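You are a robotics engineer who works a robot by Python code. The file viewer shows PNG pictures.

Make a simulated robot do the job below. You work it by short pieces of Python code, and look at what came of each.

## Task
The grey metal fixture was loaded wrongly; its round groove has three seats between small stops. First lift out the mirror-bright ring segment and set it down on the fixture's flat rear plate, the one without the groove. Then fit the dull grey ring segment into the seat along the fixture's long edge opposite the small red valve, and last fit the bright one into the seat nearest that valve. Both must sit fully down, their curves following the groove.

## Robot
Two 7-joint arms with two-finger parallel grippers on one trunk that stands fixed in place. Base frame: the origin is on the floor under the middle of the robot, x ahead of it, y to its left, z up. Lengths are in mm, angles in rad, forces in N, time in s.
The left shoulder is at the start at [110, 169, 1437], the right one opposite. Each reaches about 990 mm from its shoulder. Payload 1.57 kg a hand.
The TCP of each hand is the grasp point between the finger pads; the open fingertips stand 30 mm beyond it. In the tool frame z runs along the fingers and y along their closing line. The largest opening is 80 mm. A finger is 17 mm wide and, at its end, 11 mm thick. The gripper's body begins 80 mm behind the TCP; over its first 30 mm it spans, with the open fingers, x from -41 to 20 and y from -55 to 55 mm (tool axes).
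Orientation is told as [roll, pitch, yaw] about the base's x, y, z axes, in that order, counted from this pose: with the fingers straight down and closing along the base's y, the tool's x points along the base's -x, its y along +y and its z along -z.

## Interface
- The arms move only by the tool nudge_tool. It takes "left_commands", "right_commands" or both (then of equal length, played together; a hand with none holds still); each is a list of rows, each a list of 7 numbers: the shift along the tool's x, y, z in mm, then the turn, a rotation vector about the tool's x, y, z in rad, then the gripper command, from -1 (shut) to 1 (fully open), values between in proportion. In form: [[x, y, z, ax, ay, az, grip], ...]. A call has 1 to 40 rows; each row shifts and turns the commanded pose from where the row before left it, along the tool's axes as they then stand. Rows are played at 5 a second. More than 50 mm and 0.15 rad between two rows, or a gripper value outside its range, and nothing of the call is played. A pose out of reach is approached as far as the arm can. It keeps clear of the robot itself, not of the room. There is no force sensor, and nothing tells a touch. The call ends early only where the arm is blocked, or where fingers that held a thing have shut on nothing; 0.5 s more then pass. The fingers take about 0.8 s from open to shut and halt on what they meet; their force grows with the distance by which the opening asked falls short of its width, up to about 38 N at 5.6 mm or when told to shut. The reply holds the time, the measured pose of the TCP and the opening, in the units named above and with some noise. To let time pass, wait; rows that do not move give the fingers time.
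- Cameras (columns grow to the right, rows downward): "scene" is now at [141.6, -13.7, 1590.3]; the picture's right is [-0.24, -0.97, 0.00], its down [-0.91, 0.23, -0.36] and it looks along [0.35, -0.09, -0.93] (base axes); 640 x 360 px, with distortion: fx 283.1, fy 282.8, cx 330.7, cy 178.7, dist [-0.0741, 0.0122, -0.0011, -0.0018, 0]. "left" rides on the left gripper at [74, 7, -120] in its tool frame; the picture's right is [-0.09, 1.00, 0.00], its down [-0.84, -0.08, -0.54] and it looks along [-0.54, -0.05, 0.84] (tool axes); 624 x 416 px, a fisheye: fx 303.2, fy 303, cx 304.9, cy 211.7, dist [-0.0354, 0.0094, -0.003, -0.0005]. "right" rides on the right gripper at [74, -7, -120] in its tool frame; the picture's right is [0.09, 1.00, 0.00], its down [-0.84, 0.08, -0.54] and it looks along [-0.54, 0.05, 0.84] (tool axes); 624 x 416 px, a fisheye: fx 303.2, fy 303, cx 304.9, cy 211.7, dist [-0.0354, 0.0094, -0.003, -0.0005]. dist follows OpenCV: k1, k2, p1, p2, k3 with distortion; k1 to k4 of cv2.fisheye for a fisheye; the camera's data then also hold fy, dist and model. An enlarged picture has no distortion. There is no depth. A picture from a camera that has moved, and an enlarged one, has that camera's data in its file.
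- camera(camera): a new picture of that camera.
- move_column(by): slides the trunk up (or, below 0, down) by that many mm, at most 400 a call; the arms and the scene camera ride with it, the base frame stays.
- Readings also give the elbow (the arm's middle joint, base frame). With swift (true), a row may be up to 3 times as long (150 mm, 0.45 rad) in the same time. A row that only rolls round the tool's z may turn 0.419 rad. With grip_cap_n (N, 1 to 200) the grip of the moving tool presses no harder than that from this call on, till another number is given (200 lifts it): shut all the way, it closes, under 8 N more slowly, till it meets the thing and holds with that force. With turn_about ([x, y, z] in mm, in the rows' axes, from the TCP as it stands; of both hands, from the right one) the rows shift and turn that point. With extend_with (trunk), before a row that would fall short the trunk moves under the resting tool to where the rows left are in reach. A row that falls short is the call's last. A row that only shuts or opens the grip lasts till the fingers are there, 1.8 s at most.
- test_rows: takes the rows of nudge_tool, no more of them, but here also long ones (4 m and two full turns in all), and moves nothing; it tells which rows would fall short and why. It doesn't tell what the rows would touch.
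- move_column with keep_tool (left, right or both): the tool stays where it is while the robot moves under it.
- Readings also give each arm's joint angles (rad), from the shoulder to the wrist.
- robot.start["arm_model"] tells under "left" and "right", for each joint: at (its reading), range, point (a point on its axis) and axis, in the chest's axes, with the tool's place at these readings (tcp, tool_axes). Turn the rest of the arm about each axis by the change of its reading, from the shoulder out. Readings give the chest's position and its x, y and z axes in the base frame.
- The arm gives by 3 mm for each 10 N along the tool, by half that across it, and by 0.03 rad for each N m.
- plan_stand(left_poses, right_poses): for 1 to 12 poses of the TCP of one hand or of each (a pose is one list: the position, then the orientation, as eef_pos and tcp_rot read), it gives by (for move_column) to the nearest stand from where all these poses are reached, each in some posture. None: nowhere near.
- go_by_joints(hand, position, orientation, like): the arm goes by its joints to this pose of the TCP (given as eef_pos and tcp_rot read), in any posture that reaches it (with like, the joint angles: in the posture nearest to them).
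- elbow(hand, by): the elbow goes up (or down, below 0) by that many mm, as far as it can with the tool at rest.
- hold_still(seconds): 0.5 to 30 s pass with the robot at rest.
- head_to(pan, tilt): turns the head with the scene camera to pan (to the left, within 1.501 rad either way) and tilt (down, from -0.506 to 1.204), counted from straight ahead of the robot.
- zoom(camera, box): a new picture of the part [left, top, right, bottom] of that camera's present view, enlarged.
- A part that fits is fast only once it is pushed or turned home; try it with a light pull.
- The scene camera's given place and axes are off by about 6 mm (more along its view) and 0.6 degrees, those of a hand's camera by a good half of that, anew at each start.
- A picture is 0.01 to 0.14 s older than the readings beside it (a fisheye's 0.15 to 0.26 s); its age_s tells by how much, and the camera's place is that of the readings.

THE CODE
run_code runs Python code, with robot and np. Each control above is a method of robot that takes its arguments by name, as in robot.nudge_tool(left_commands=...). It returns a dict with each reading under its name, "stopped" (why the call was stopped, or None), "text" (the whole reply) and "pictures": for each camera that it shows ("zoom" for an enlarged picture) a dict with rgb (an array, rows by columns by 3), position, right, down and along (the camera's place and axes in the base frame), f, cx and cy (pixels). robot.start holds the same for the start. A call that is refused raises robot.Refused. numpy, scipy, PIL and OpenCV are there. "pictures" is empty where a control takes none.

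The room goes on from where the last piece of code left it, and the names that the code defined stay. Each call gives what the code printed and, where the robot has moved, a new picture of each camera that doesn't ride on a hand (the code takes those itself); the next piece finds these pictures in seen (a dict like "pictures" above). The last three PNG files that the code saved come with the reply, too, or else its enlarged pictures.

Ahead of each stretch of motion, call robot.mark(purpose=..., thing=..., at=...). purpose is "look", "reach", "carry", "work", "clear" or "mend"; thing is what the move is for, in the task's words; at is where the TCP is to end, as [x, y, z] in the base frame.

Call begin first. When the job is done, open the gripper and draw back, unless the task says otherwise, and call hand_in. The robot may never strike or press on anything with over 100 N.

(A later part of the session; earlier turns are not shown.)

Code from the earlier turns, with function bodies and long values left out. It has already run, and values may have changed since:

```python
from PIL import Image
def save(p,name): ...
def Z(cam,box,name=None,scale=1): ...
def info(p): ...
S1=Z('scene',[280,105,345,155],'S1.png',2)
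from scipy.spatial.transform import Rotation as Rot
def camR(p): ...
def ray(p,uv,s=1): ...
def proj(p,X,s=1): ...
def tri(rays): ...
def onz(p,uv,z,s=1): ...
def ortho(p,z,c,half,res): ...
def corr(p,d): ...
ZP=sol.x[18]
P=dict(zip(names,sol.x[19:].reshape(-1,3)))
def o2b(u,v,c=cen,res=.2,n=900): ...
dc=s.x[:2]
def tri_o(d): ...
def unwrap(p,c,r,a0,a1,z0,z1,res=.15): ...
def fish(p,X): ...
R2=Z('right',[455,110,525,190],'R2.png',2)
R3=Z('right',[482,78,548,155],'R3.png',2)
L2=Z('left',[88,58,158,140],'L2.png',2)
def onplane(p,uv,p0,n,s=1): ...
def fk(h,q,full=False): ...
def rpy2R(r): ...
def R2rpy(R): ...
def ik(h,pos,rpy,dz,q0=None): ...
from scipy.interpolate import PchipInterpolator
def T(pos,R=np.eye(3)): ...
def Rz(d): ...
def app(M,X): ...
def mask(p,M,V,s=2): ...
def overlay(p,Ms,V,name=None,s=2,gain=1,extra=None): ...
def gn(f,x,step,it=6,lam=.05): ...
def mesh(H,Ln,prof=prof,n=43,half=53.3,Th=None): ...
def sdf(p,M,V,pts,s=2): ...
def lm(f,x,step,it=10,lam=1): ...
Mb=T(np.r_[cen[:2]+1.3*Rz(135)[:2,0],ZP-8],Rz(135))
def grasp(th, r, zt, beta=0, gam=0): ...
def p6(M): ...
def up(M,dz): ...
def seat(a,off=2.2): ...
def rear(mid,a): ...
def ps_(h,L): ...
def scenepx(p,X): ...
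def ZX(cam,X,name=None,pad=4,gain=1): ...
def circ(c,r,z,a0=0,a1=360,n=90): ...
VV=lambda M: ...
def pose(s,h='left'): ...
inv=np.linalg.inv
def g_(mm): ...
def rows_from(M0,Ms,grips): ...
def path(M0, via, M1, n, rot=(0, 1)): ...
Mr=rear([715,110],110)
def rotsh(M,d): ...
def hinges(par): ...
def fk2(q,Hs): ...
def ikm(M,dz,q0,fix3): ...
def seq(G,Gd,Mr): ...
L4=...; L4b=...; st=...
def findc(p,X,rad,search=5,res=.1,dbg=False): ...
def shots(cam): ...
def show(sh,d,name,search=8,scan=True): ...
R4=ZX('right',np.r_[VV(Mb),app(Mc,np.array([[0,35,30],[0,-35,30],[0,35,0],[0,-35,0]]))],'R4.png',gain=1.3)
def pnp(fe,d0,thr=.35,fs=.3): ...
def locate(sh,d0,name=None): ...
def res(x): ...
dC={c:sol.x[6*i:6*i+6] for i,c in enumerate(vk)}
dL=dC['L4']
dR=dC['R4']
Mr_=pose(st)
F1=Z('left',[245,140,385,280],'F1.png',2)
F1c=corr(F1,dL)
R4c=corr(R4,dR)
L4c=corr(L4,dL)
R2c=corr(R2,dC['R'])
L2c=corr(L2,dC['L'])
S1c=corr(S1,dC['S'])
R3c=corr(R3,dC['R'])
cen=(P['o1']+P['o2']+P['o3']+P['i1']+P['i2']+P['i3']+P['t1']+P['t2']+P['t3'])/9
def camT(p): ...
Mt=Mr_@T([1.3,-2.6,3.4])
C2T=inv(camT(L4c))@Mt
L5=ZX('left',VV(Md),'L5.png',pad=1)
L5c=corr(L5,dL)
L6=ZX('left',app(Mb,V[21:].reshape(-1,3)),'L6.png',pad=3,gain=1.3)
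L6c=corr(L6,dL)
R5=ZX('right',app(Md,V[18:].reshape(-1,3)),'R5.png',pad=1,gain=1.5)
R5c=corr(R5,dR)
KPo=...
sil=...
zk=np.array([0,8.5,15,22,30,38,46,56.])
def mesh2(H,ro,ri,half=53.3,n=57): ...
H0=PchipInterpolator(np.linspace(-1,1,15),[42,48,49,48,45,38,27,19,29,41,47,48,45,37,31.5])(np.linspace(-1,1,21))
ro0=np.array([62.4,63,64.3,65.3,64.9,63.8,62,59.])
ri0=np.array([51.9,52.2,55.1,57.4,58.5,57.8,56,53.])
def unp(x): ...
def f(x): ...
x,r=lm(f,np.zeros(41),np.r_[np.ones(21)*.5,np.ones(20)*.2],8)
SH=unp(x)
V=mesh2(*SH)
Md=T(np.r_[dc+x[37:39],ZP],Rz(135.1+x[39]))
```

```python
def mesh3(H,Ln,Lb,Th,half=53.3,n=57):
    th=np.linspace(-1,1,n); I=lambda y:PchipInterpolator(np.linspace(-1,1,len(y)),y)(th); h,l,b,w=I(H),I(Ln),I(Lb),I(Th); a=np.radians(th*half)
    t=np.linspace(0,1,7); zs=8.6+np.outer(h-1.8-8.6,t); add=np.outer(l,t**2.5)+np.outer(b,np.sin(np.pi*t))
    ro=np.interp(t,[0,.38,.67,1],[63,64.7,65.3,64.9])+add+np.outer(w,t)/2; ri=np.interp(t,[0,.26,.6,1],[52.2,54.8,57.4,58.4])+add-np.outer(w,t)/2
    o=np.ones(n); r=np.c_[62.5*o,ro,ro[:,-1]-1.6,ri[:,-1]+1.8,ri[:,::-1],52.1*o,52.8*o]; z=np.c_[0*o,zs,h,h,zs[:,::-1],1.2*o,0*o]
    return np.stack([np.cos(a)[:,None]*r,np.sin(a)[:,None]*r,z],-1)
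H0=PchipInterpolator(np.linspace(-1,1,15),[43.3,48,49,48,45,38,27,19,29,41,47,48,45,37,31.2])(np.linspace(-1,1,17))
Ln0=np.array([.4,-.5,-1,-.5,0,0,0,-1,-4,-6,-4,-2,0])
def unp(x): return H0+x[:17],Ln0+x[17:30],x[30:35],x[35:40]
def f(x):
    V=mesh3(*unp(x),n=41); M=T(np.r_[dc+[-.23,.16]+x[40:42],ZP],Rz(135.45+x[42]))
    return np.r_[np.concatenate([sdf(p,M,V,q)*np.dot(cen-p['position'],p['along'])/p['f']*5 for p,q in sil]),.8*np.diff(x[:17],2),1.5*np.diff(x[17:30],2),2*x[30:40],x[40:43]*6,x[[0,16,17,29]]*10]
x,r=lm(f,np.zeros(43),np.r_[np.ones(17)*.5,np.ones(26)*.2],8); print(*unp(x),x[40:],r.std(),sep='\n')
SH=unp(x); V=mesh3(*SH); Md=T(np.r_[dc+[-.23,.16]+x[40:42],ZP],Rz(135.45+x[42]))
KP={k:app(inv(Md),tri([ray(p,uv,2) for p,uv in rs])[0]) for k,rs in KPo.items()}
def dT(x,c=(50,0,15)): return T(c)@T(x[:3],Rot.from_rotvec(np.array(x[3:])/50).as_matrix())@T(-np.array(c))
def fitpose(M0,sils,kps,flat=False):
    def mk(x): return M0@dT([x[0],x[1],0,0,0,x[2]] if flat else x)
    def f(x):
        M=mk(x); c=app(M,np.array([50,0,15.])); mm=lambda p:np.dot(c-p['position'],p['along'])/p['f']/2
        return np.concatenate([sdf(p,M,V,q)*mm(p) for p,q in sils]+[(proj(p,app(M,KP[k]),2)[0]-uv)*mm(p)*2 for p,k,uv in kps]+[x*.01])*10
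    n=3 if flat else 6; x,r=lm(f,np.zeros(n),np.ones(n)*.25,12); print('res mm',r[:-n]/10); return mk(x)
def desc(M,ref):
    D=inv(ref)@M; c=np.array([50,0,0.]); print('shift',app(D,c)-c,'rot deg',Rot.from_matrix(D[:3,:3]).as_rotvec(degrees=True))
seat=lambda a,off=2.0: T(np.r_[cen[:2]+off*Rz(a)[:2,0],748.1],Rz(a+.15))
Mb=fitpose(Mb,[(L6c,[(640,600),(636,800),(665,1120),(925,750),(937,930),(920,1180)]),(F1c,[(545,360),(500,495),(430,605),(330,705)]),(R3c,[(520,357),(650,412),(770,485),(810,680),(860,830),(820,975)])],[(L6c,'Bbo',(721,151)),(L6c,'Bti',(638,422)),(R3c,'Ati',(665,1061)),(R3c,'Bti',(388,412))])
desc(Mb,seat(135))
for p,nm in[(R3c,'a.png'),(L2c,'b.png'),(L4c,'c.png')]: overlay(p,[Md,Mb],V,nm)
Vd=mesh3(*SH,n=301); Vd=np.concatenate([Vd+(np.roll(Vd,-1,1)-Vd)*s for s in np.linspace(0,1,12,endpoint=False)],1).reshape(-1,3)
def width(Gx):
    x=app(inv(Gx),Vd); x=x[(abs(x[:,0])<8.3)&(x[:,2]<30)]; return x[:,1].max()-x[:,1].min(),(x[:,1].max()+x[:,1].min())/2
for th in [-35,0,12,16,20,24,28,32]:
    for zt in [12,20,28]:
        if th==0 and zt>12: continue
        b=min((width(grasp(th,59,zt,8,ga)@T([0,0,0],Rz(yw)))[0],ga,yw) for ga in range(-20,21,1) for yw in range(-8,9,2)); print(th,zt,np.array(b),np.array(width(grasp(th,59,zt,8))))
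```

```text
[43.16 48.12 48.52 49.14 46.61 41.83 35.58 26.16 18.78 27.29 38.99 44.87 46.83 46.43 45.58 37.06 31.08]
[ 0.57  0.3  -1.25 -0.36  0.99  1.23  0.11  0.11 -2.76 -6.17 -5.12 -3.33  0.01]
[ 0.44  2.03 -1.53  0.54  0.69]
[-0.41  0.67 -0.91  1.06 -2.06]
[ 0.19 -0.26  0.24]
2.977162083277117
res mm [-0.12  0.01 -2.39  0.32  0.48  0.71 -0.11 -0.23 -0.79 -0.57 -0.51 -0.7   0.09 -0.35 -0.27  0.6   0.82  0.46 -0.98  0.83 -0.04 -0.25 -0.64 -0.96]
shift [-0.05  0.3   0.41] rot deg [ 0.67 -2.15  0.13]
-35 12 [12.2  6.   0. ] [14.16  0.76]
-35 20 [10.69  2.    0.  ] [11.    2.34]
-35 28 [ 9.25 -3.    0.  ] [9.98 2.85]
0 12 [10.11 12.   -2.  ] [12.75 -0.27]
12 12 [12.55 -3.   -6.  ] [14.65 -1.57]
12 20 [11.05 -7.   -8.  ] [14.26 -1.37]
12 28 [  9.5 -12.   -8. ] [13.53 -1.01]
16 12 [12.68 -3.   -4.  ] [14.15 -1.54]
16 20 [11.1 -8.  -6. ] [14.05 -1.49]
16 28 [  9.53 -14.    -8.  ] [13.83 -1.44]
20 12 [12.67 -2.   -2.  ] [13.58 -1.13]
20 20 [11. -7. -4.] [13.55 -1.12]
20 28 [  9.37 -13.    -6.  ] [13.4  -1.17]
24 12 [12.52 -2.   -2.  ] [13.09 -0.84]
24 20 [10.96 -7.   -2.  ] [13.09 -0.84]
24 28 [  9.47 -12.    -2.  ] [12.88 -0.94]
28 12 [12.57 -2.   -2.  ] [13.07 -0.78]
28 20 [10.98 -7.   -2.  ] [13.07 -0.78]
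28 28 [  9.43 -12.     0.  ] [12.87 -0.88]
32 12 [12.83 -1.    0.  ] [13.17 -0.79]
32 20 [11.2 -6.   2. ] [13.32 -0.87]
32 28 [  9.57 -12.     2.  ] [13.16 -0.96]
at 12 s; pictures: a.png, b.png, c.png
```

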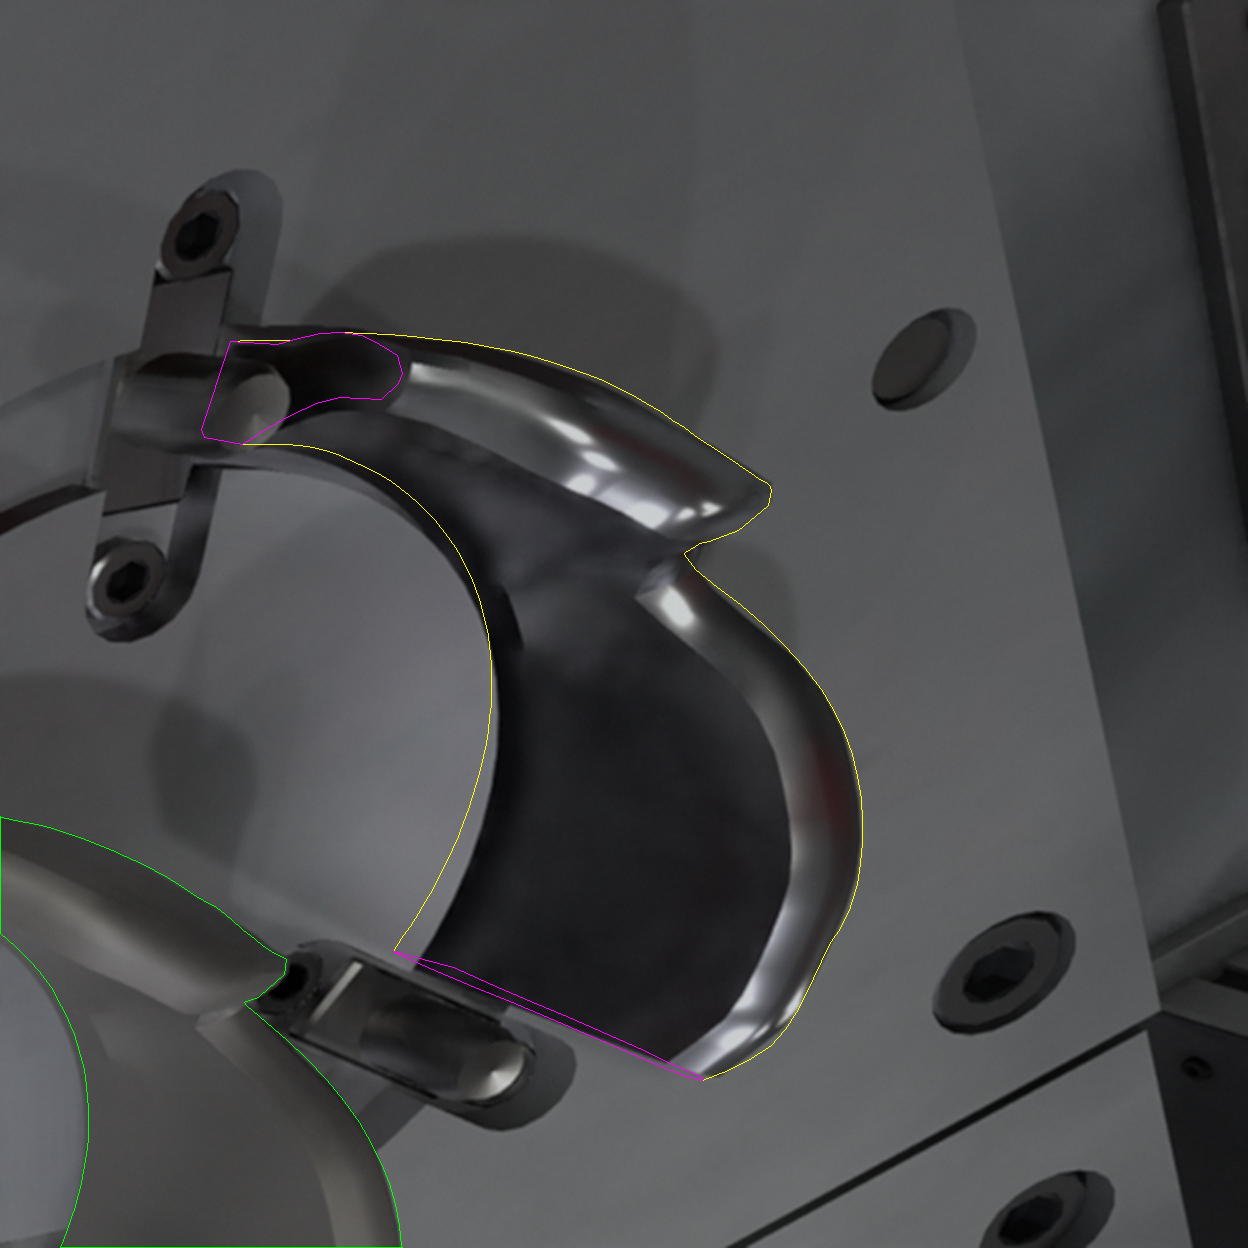

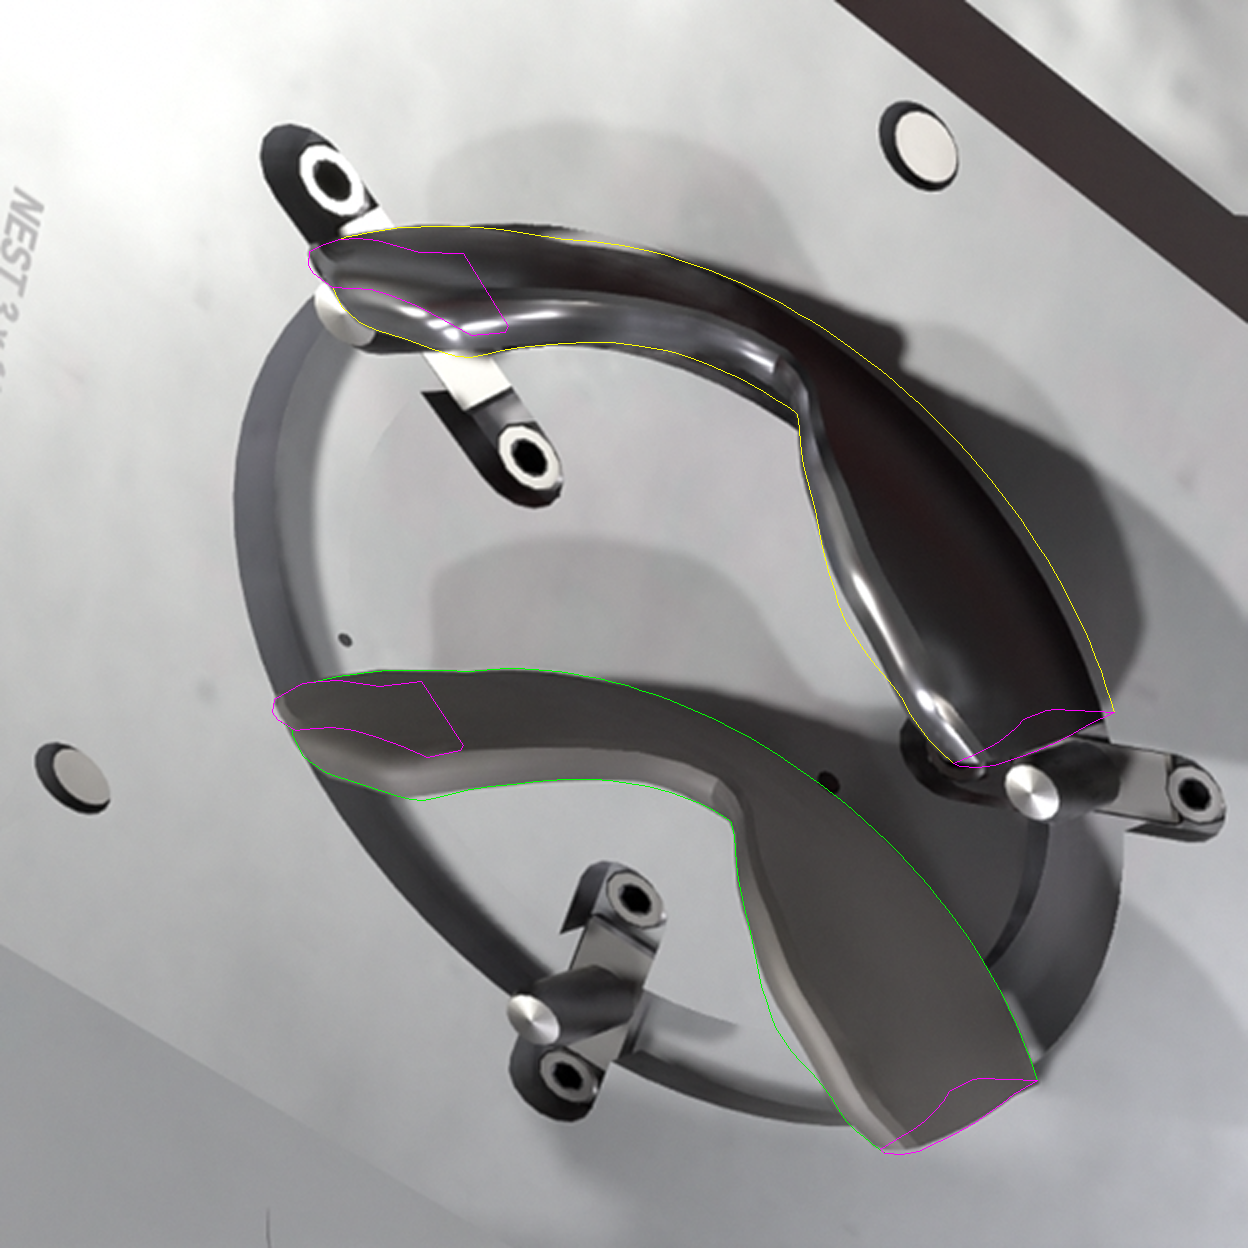

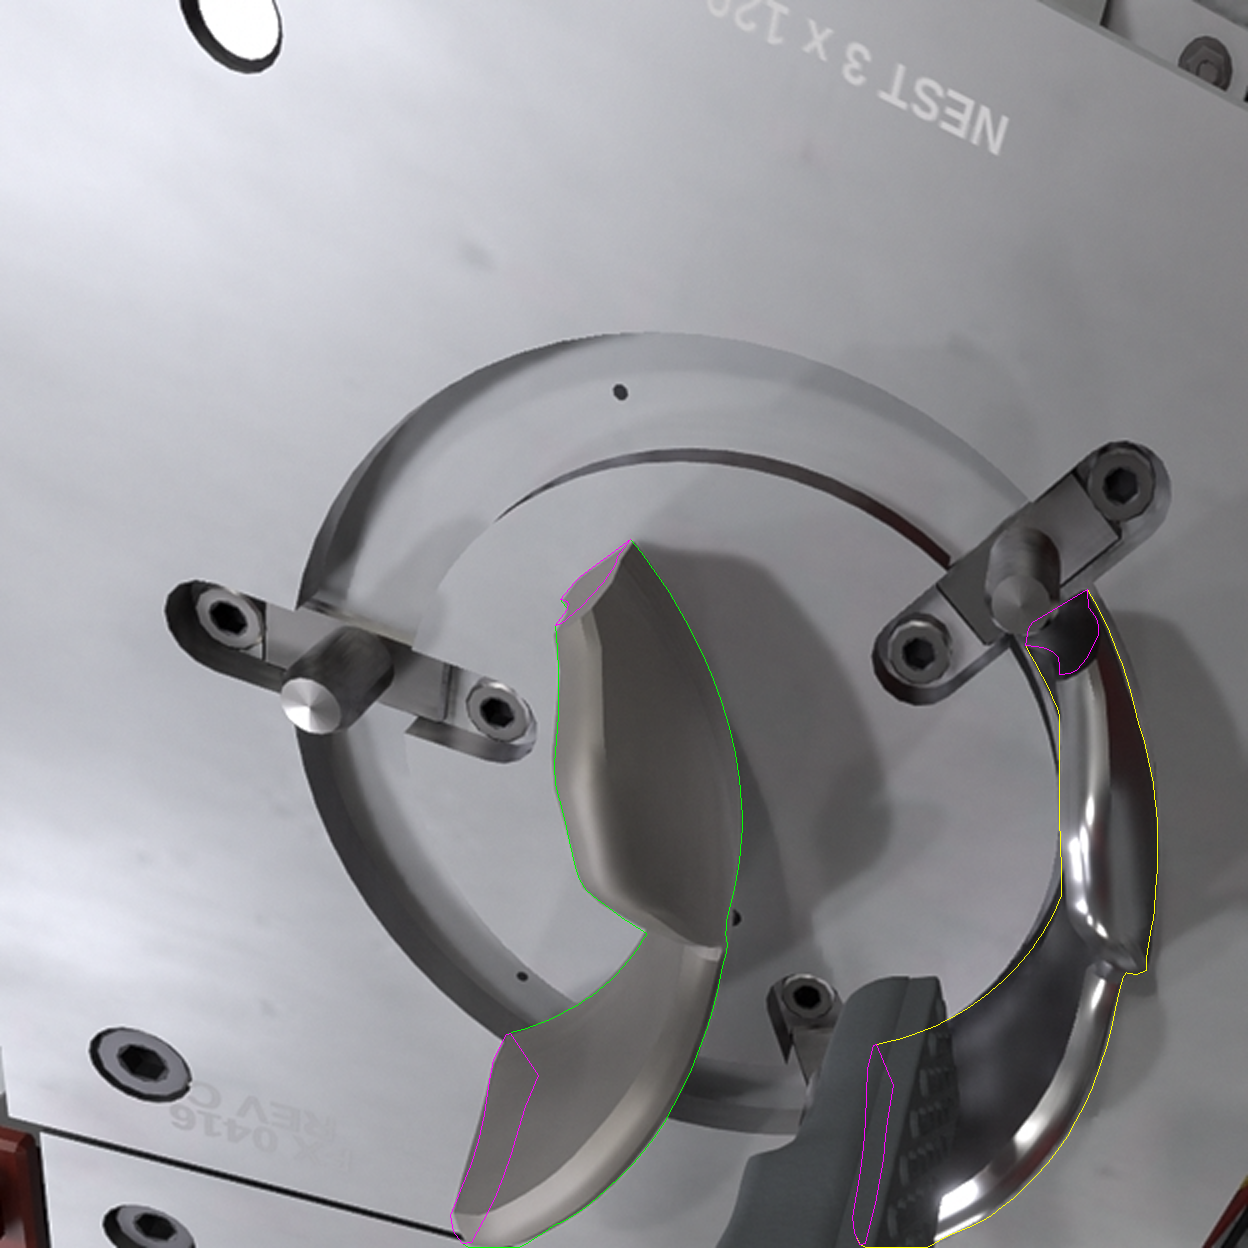

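```python
Mb=fitpose(seat(135),[(L6c,[(640,600),(636,800),(925,750),(937,930),(920,1180)]),(F1c,[(545,360),(500,495),(430,605),(330,705)]),(R3c,[(520,357),(650,412),(770,485),(810,680),(860,830),(820,975)])],[(L6c,'Bbo',(721,151)),(L6c,'Bti',(638,422)),(R3c,'Ati',(665,1061)),(R3c,'Bti',(388,412))],flat=True)
desc(Mb,seat(135))
G=grasp(26,59,14.5,8,-3)@T([0,0,0],Rz(-1)); w,yc=width(G); G=G@T([0,yc,0]); print(w,yc)
Gd=grasp(26,59,14.5,3,-3)@T([0,0,0],Rz(-1)); Gd=Gd@T([0,width(Gd)[1],0])
Sx=seq(G,Gd,Mr)[1:]; print(robot.test_rows(left_commands=rows_from(Mt,Sx,[0]*len(Sx)))['text'])
def go(Ms,grips,**kw):
    global st,Mt
    rows=rows_from(Mt,Ms,np.broadcast_to(grips,len(Ms))); t=robot.test_rows(left_commands=rows)['text']
    if not t.startswith('every'): print('NOT MOVED',t); return False
    A=pose(st)@inv(Mt)@Ms[-1]; st=robot.nudge_tool(left_commands=rows,**kw); Mt=Ms[-1]
    print('stopped',st['stopped'],'pos',st['left_eef_pos'],'reading-expected',pose(st)[:3,3]-A[:3,3],'open',st['left_opening'],'q',st['left_joint angles'],'chest',st['chest position']); return True
def lookL():
    global dL,Mt
    p,sh=shots('left'); dL,fe=locate(sh,dL); M=camT(corr(p,dL))@C2T; D=inv(Mt)@M
    print('hand err (tool axes) at tip',app(D,np.array([0,0,20.]))-[0,0,20],Rot.from_matrix(D[:3,:3]).as_rotvec(degrees=True),'true-reading',M[:3,3]-st['left_eef_pos']); Mt=M
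def lookR():
    global dR
    p,sh=shots('right'); sh.pop('o3',None); dR,fe=locate(sh,dR)
robot.mark(purpose='reach',thing='mirror-bright ring segment',at=p6(Mb@G)[:3])
if go(path(Mt,[up(Mb@G,30)[:3,3]],Mb@G,8),np.linspace(g_(40),g_(30),8)):
    lookL()
    L7=corr(ZX('left',VV(Mb)),dL); overlay(L7,[Mb],V,'a.png',gain=1.3)
    R7=corr(ZX('right',VV(Mb)),dR); overlay(R7,[Mb],V,'b.png',gain=1.3)
```

```text
res mm [ 0.43  0.9   0.59  0.62  0.82  0.54  0.13 -0.54 -0.57 -0.43 -0.57  0.4   0.4  -0.03  0.46 -0.97  0.18 -0.19  0.73  0.48  0.27 -0.49 -1.59]
shift [-1.33 -0.18  0.  ] rot deg [ 0.    0.   -0.49]
12.207542056248741 0.18061012827210732
every row is in reach
stopped None pos [571.3, -52.8, 795.4] reading-expected [ 0.37  1.81 -0.42] open 29.8 q [0.141, 0.543, -0.469, -0.145, -0.066, -0.377, 2.084] chest [3.9, -0.7, 1281.5]
loc [-4.47 -3.66  1.98] [ 0.06 -0.   -0.08] {'B': 0.07, 'D': 0.04, 'E': 0.02, 'F': 0.03, 'G': 0.02, 'I': 0.03, 'C': 0.01, 'h1': 0.19, 'h2': 0.03, 'i1': 0.2, 'i2': 0.54, 'i3': 0.8, 'o1': 0.05, 'o2': 0.17, 'k2': 0.02}
hand err (tool axes) at tip [-0.79 -0.1  -1.63] [ 0.   -0.1  -0.56] true-reading [ 2.21 -2.92 -1.41]
at 14 s; pictures: scene, a.png, b.png
```

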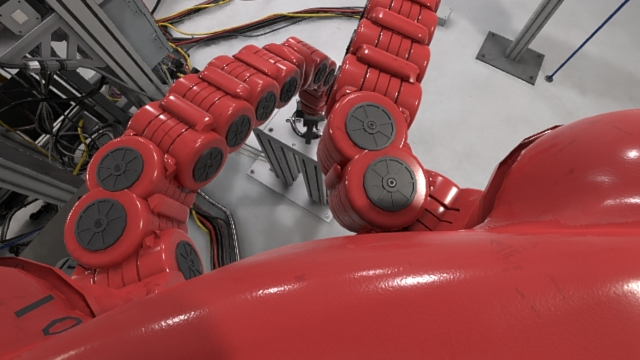

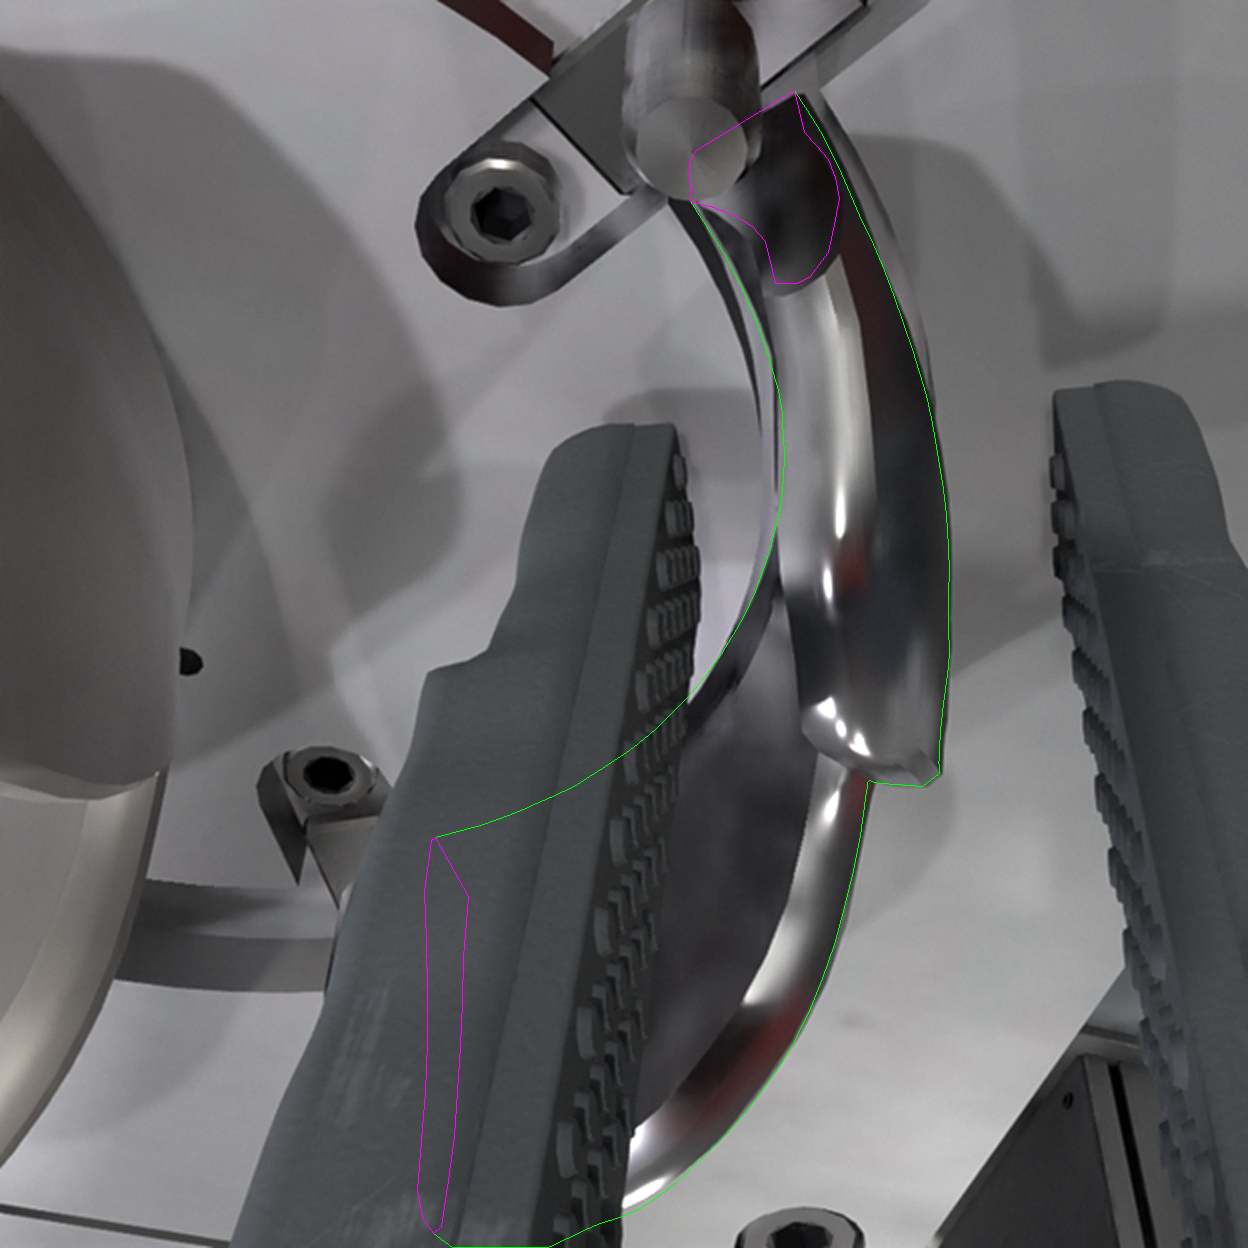

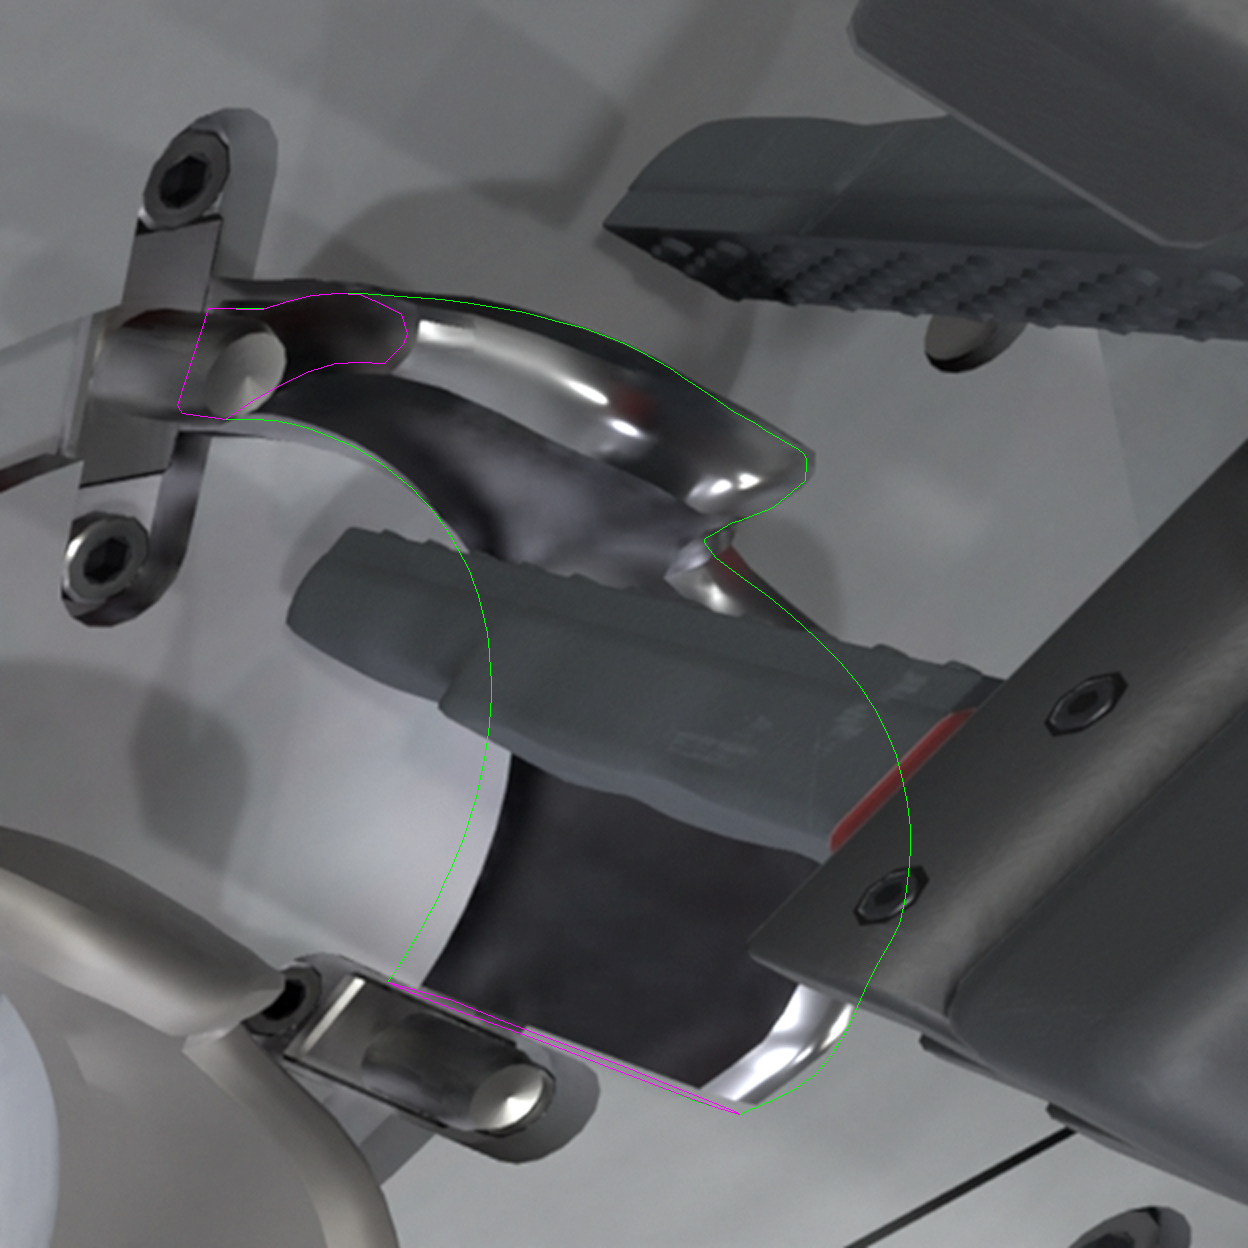

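```python
go([Mb@G,Mb@G,Mb@G],[g_(22),-1,-1])
lookL()
L8=corr(ZX('left',VV(Mb)),dL); overlay(L8,[Mb],V,'a.png',gain=1.3)
lookR()
R8=corr(ZX('right',VV(Mb)),dR); overlay(R8,[Mb],V,'b.png',gain=1.3);
```

```text
stopped None pos [572.0, -56.3, 795.9] reading-expected [ 1.04 -3.07  2.22] open 11.9 q [0.141, 0.541, -0.471, -0.145, -0.07, -0.374, 2.072] chest [4.4, -0.8, 1282.1]
loc [-6.02 -4.38  1.86] [-0.01  0.   -0.13] {'B': 0.14, 'D': 0.06, 'E': 0.02, 'G': 0.02, 'C': 0.03, 'h1': 0.24, 'h2': 0.02, 'h3': 1.23, 'i1': 0.23, 'i2': 0.55, 'i3': 0.78, 'o1': 0.01, 'o2': 0.12, 'k2': 0.01}
hand err (tool axes) at tip [ 0.56 -0.63 -0.48] [ 0.49 -0.14  0.43] true-reading [ 1.41 -0.64 -3.26]
loc [-0.78  2.19 -1.19] [0.14 0.14 0.1 ] {'A': 0.05, 'D': 0.01, 'E': 0.01, 'F': 0.02, 'G': 0.01, 'H': 0.03, 'I': 0.02, 'C': 0.03, 'h1': 0.02, 'h2': 0.02, 'i1': 0.09, 'i2': 0.61, 'o1': 0.07, 'o2': 0.18, 'k1': 0.04, 'k2': 0.04, 'k3': 0.01, 'k4': 0.01}
at 15 s; pictures: scene, a.png, b.png
```

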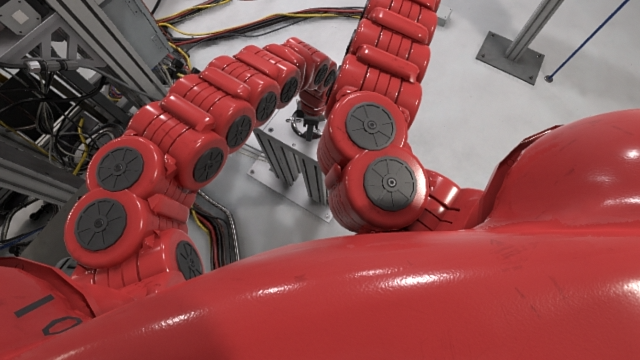

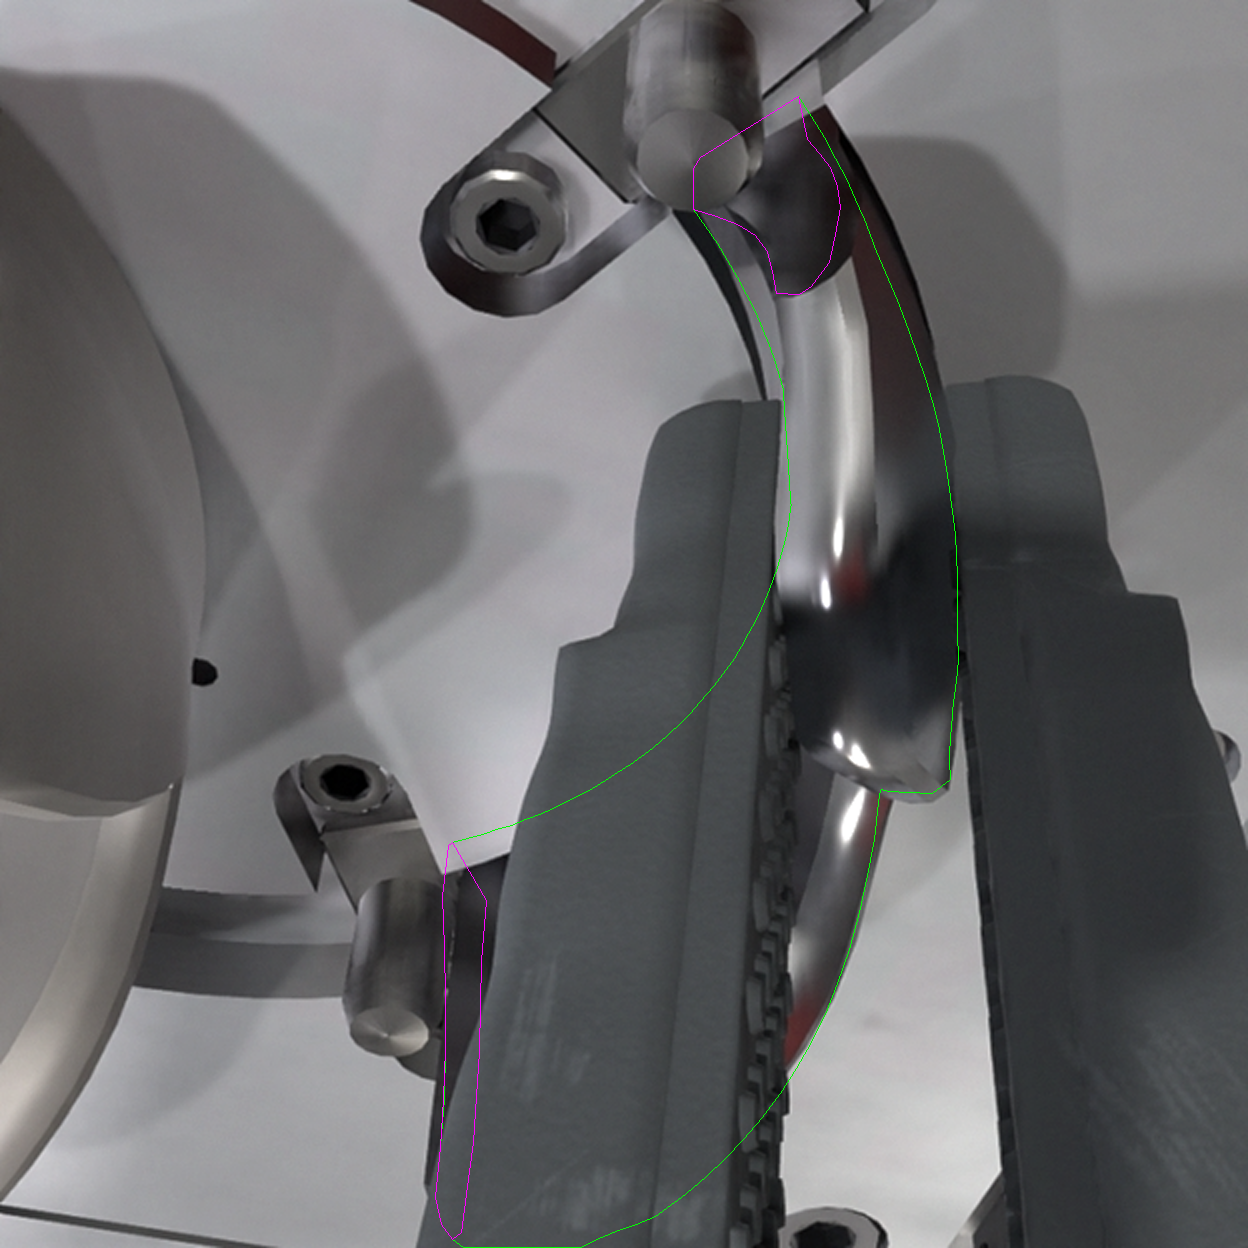

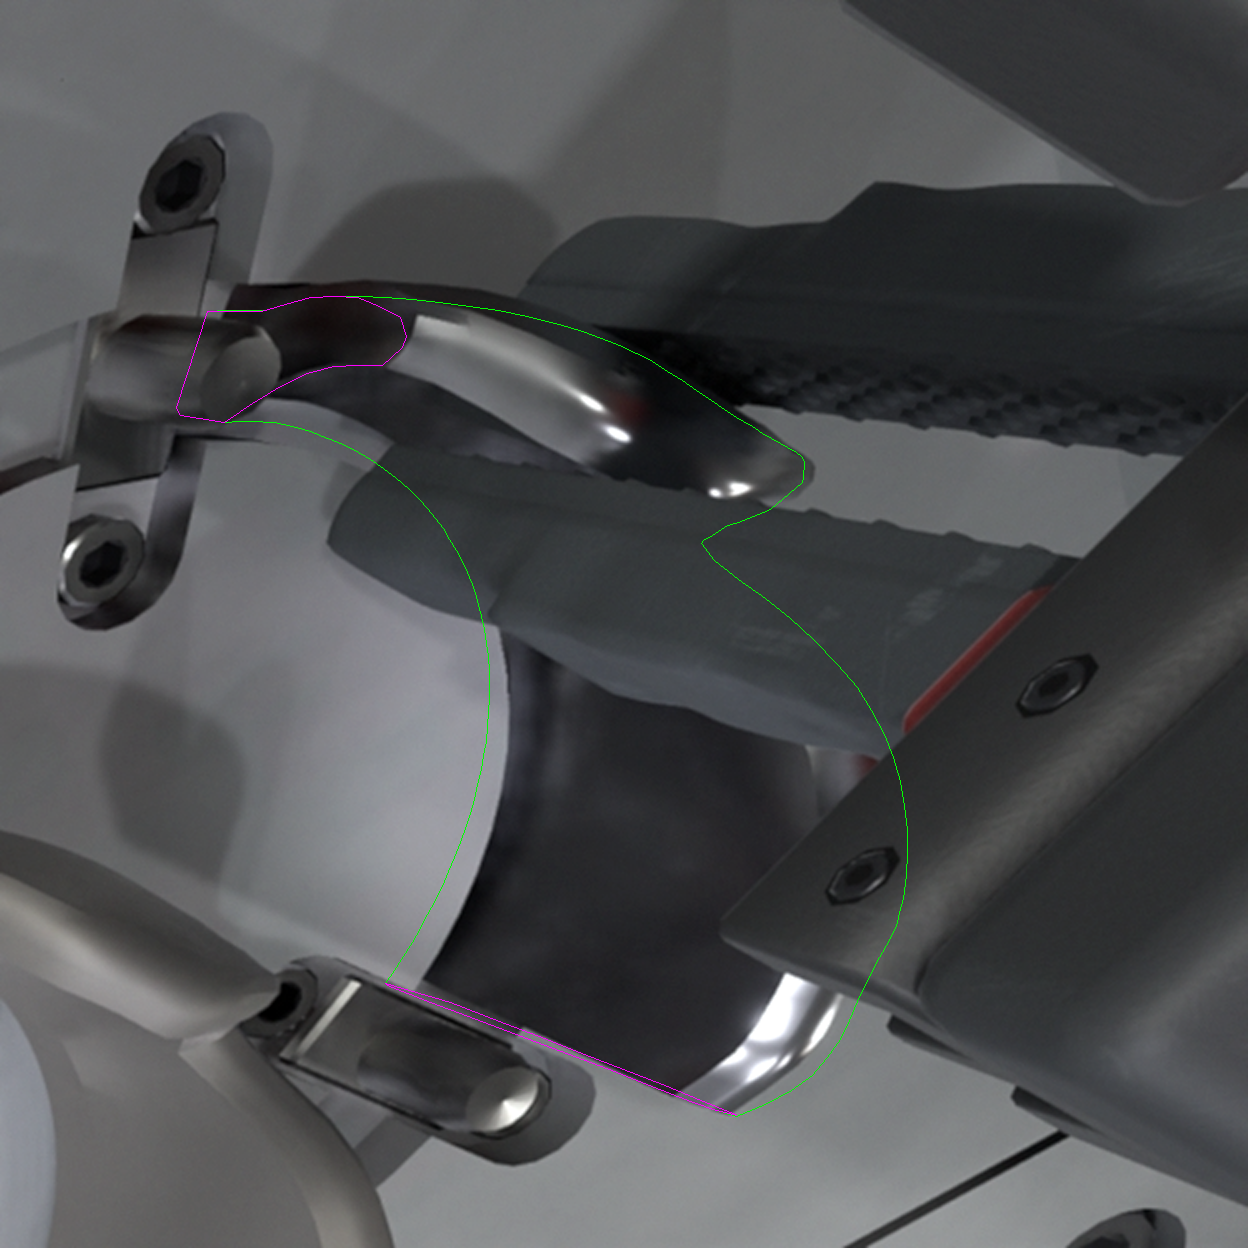

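```python
Mr=rear([721,110],110)
G0=grasp(26,59,14.5,8,0)@T([0,0,0],Rz(-1)); G0=G0@T([0,-.7,0])
robot.mark(purpose='carry',thing='mirror-bright ring segment',at=p6(Mr@G0)[:3])
def spline(M0,W,n):
    # smooth path through waypoint poses, eased at both ends
    from scipy.spatial.transform import RotationSpline
    Ws=[M0]+W; pos=np.array([w[:3,3] for w in Ws]); rv=np.array([Rot.from_matrix(w[:3,:3]@M0[:3,:3].T).as_rotvec() for w in Ws])
    d=np.r_[0,np.cumsum(np.linalg.norm(np.diff(pos,axis=0),axis=1)**.75+.1)]; d/=d[-1]
    fp=PchipInterpolator(d,pos); fr=PchipInterpolator(d,rv); t=np.arange(1,n+1)/n; s=.7*t*t*(3-2*t)+.3*t
    return [T(fp(v),Rot.from_rotvec(fr(v)).as_matrix()@M0[:3,:3]) for v in s]
A1=seat(135,1.8)@G0; A2=up(A1,48); A2[:2,3]+=[12,18]
Ms=spline(Mt,[up(A1,10),up(A1,30),A2,up(Mr@G0,28)],20)
print(np.array([m[:3,3] for m in Ms]))
if go(Ms,-1):
    lookL(); Mb=Mt@inv(G0)
    L9=corr(ZX('left',VV(Mb)),dL); overlay(L9,[Mb],V,'a.png',gain=1.3)
    lookR()
    R9=corr(ZX('right',VV(Mb)),dR); overlay(R9,[Mb],V,'b.png',gain=1.3)
    S9=corr(ZX('scene',VV(Mb),pad=12),dC['S']); overlay(S9,[],V,'c.png')
```

```text
[[572.8  -56.38 795.04]
 [572.05 -55.69 798.79]
 [571.78 -55.44 804.06]
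 [571.78 -55.44 811.43]
 [571.78 -55.44 819.8 ]
 [572.82 -53.82 827.83]
 [577.48 -46.7  836.24]
 [583.84 -37.35 840.31]
 [590.76 -27.89 840.3 ]
 [598.91 -17.32 840.2 ]
 [608.21  -5.76 839.92]
 [618.48   6.61 839.4 ]
 [629.5   19.56 838.58]
 [640.96  32.77 837.44]
 [652.48  45.87 836.01]
 [663.67  58.46 834.35]
 [674.06  70.05 832.59]
 [683.18  80.16 830.87]
 [690.53  88.29 829.36]
 [695.67  93.94 828.25]]
stopped None pos [691.2, 96.5, 828.1] reading-expected [-3.14  2.07 -3.77] open 11.9 q [0.356, 0.529, -0.374, -0.094, -0.131, -0.386, 1.264] chest [5.1, -0.9, 1281.2]
loc [-1.61 -2.86  4.25] [ 0.01 -0.18 -0.05] {'B': 0.09, 'E': 0.12, 'F': 0.05, 'G': 0.05, 'I': 0.11, 'k1': 0.05, 'k2': 0.02, 'k4': 0.04}
hand err (tool axes) at tip [-0.71  4.28  2.61] [-0.21  0.12 -0.2 ] true-reading [ 2.15  1.12 -2.33]
loc [-0.77  2.3  -1.04] [0.15 0.14 0.1 ] {'A': 0.03, 'B': 0.03, 'D': 0.02, 'E': 0.02, 'F': 0.02, 'G': 0.0, 'I': 0.04, 'C': 0.03, 'C2': 0.13, 'h1': 0.02, 'h2': 0.01, 'h3': 0.57, 'i1': 0.09, 'i2': 0.65, 'o1': 0.06, 'o2': 0.21, 'k1': 0.12, 'k2': 0.03, 'k3': 0.01, 'k4': 0.03}
at 20 s; pictures: scene, a.png, b.png, c.png
```

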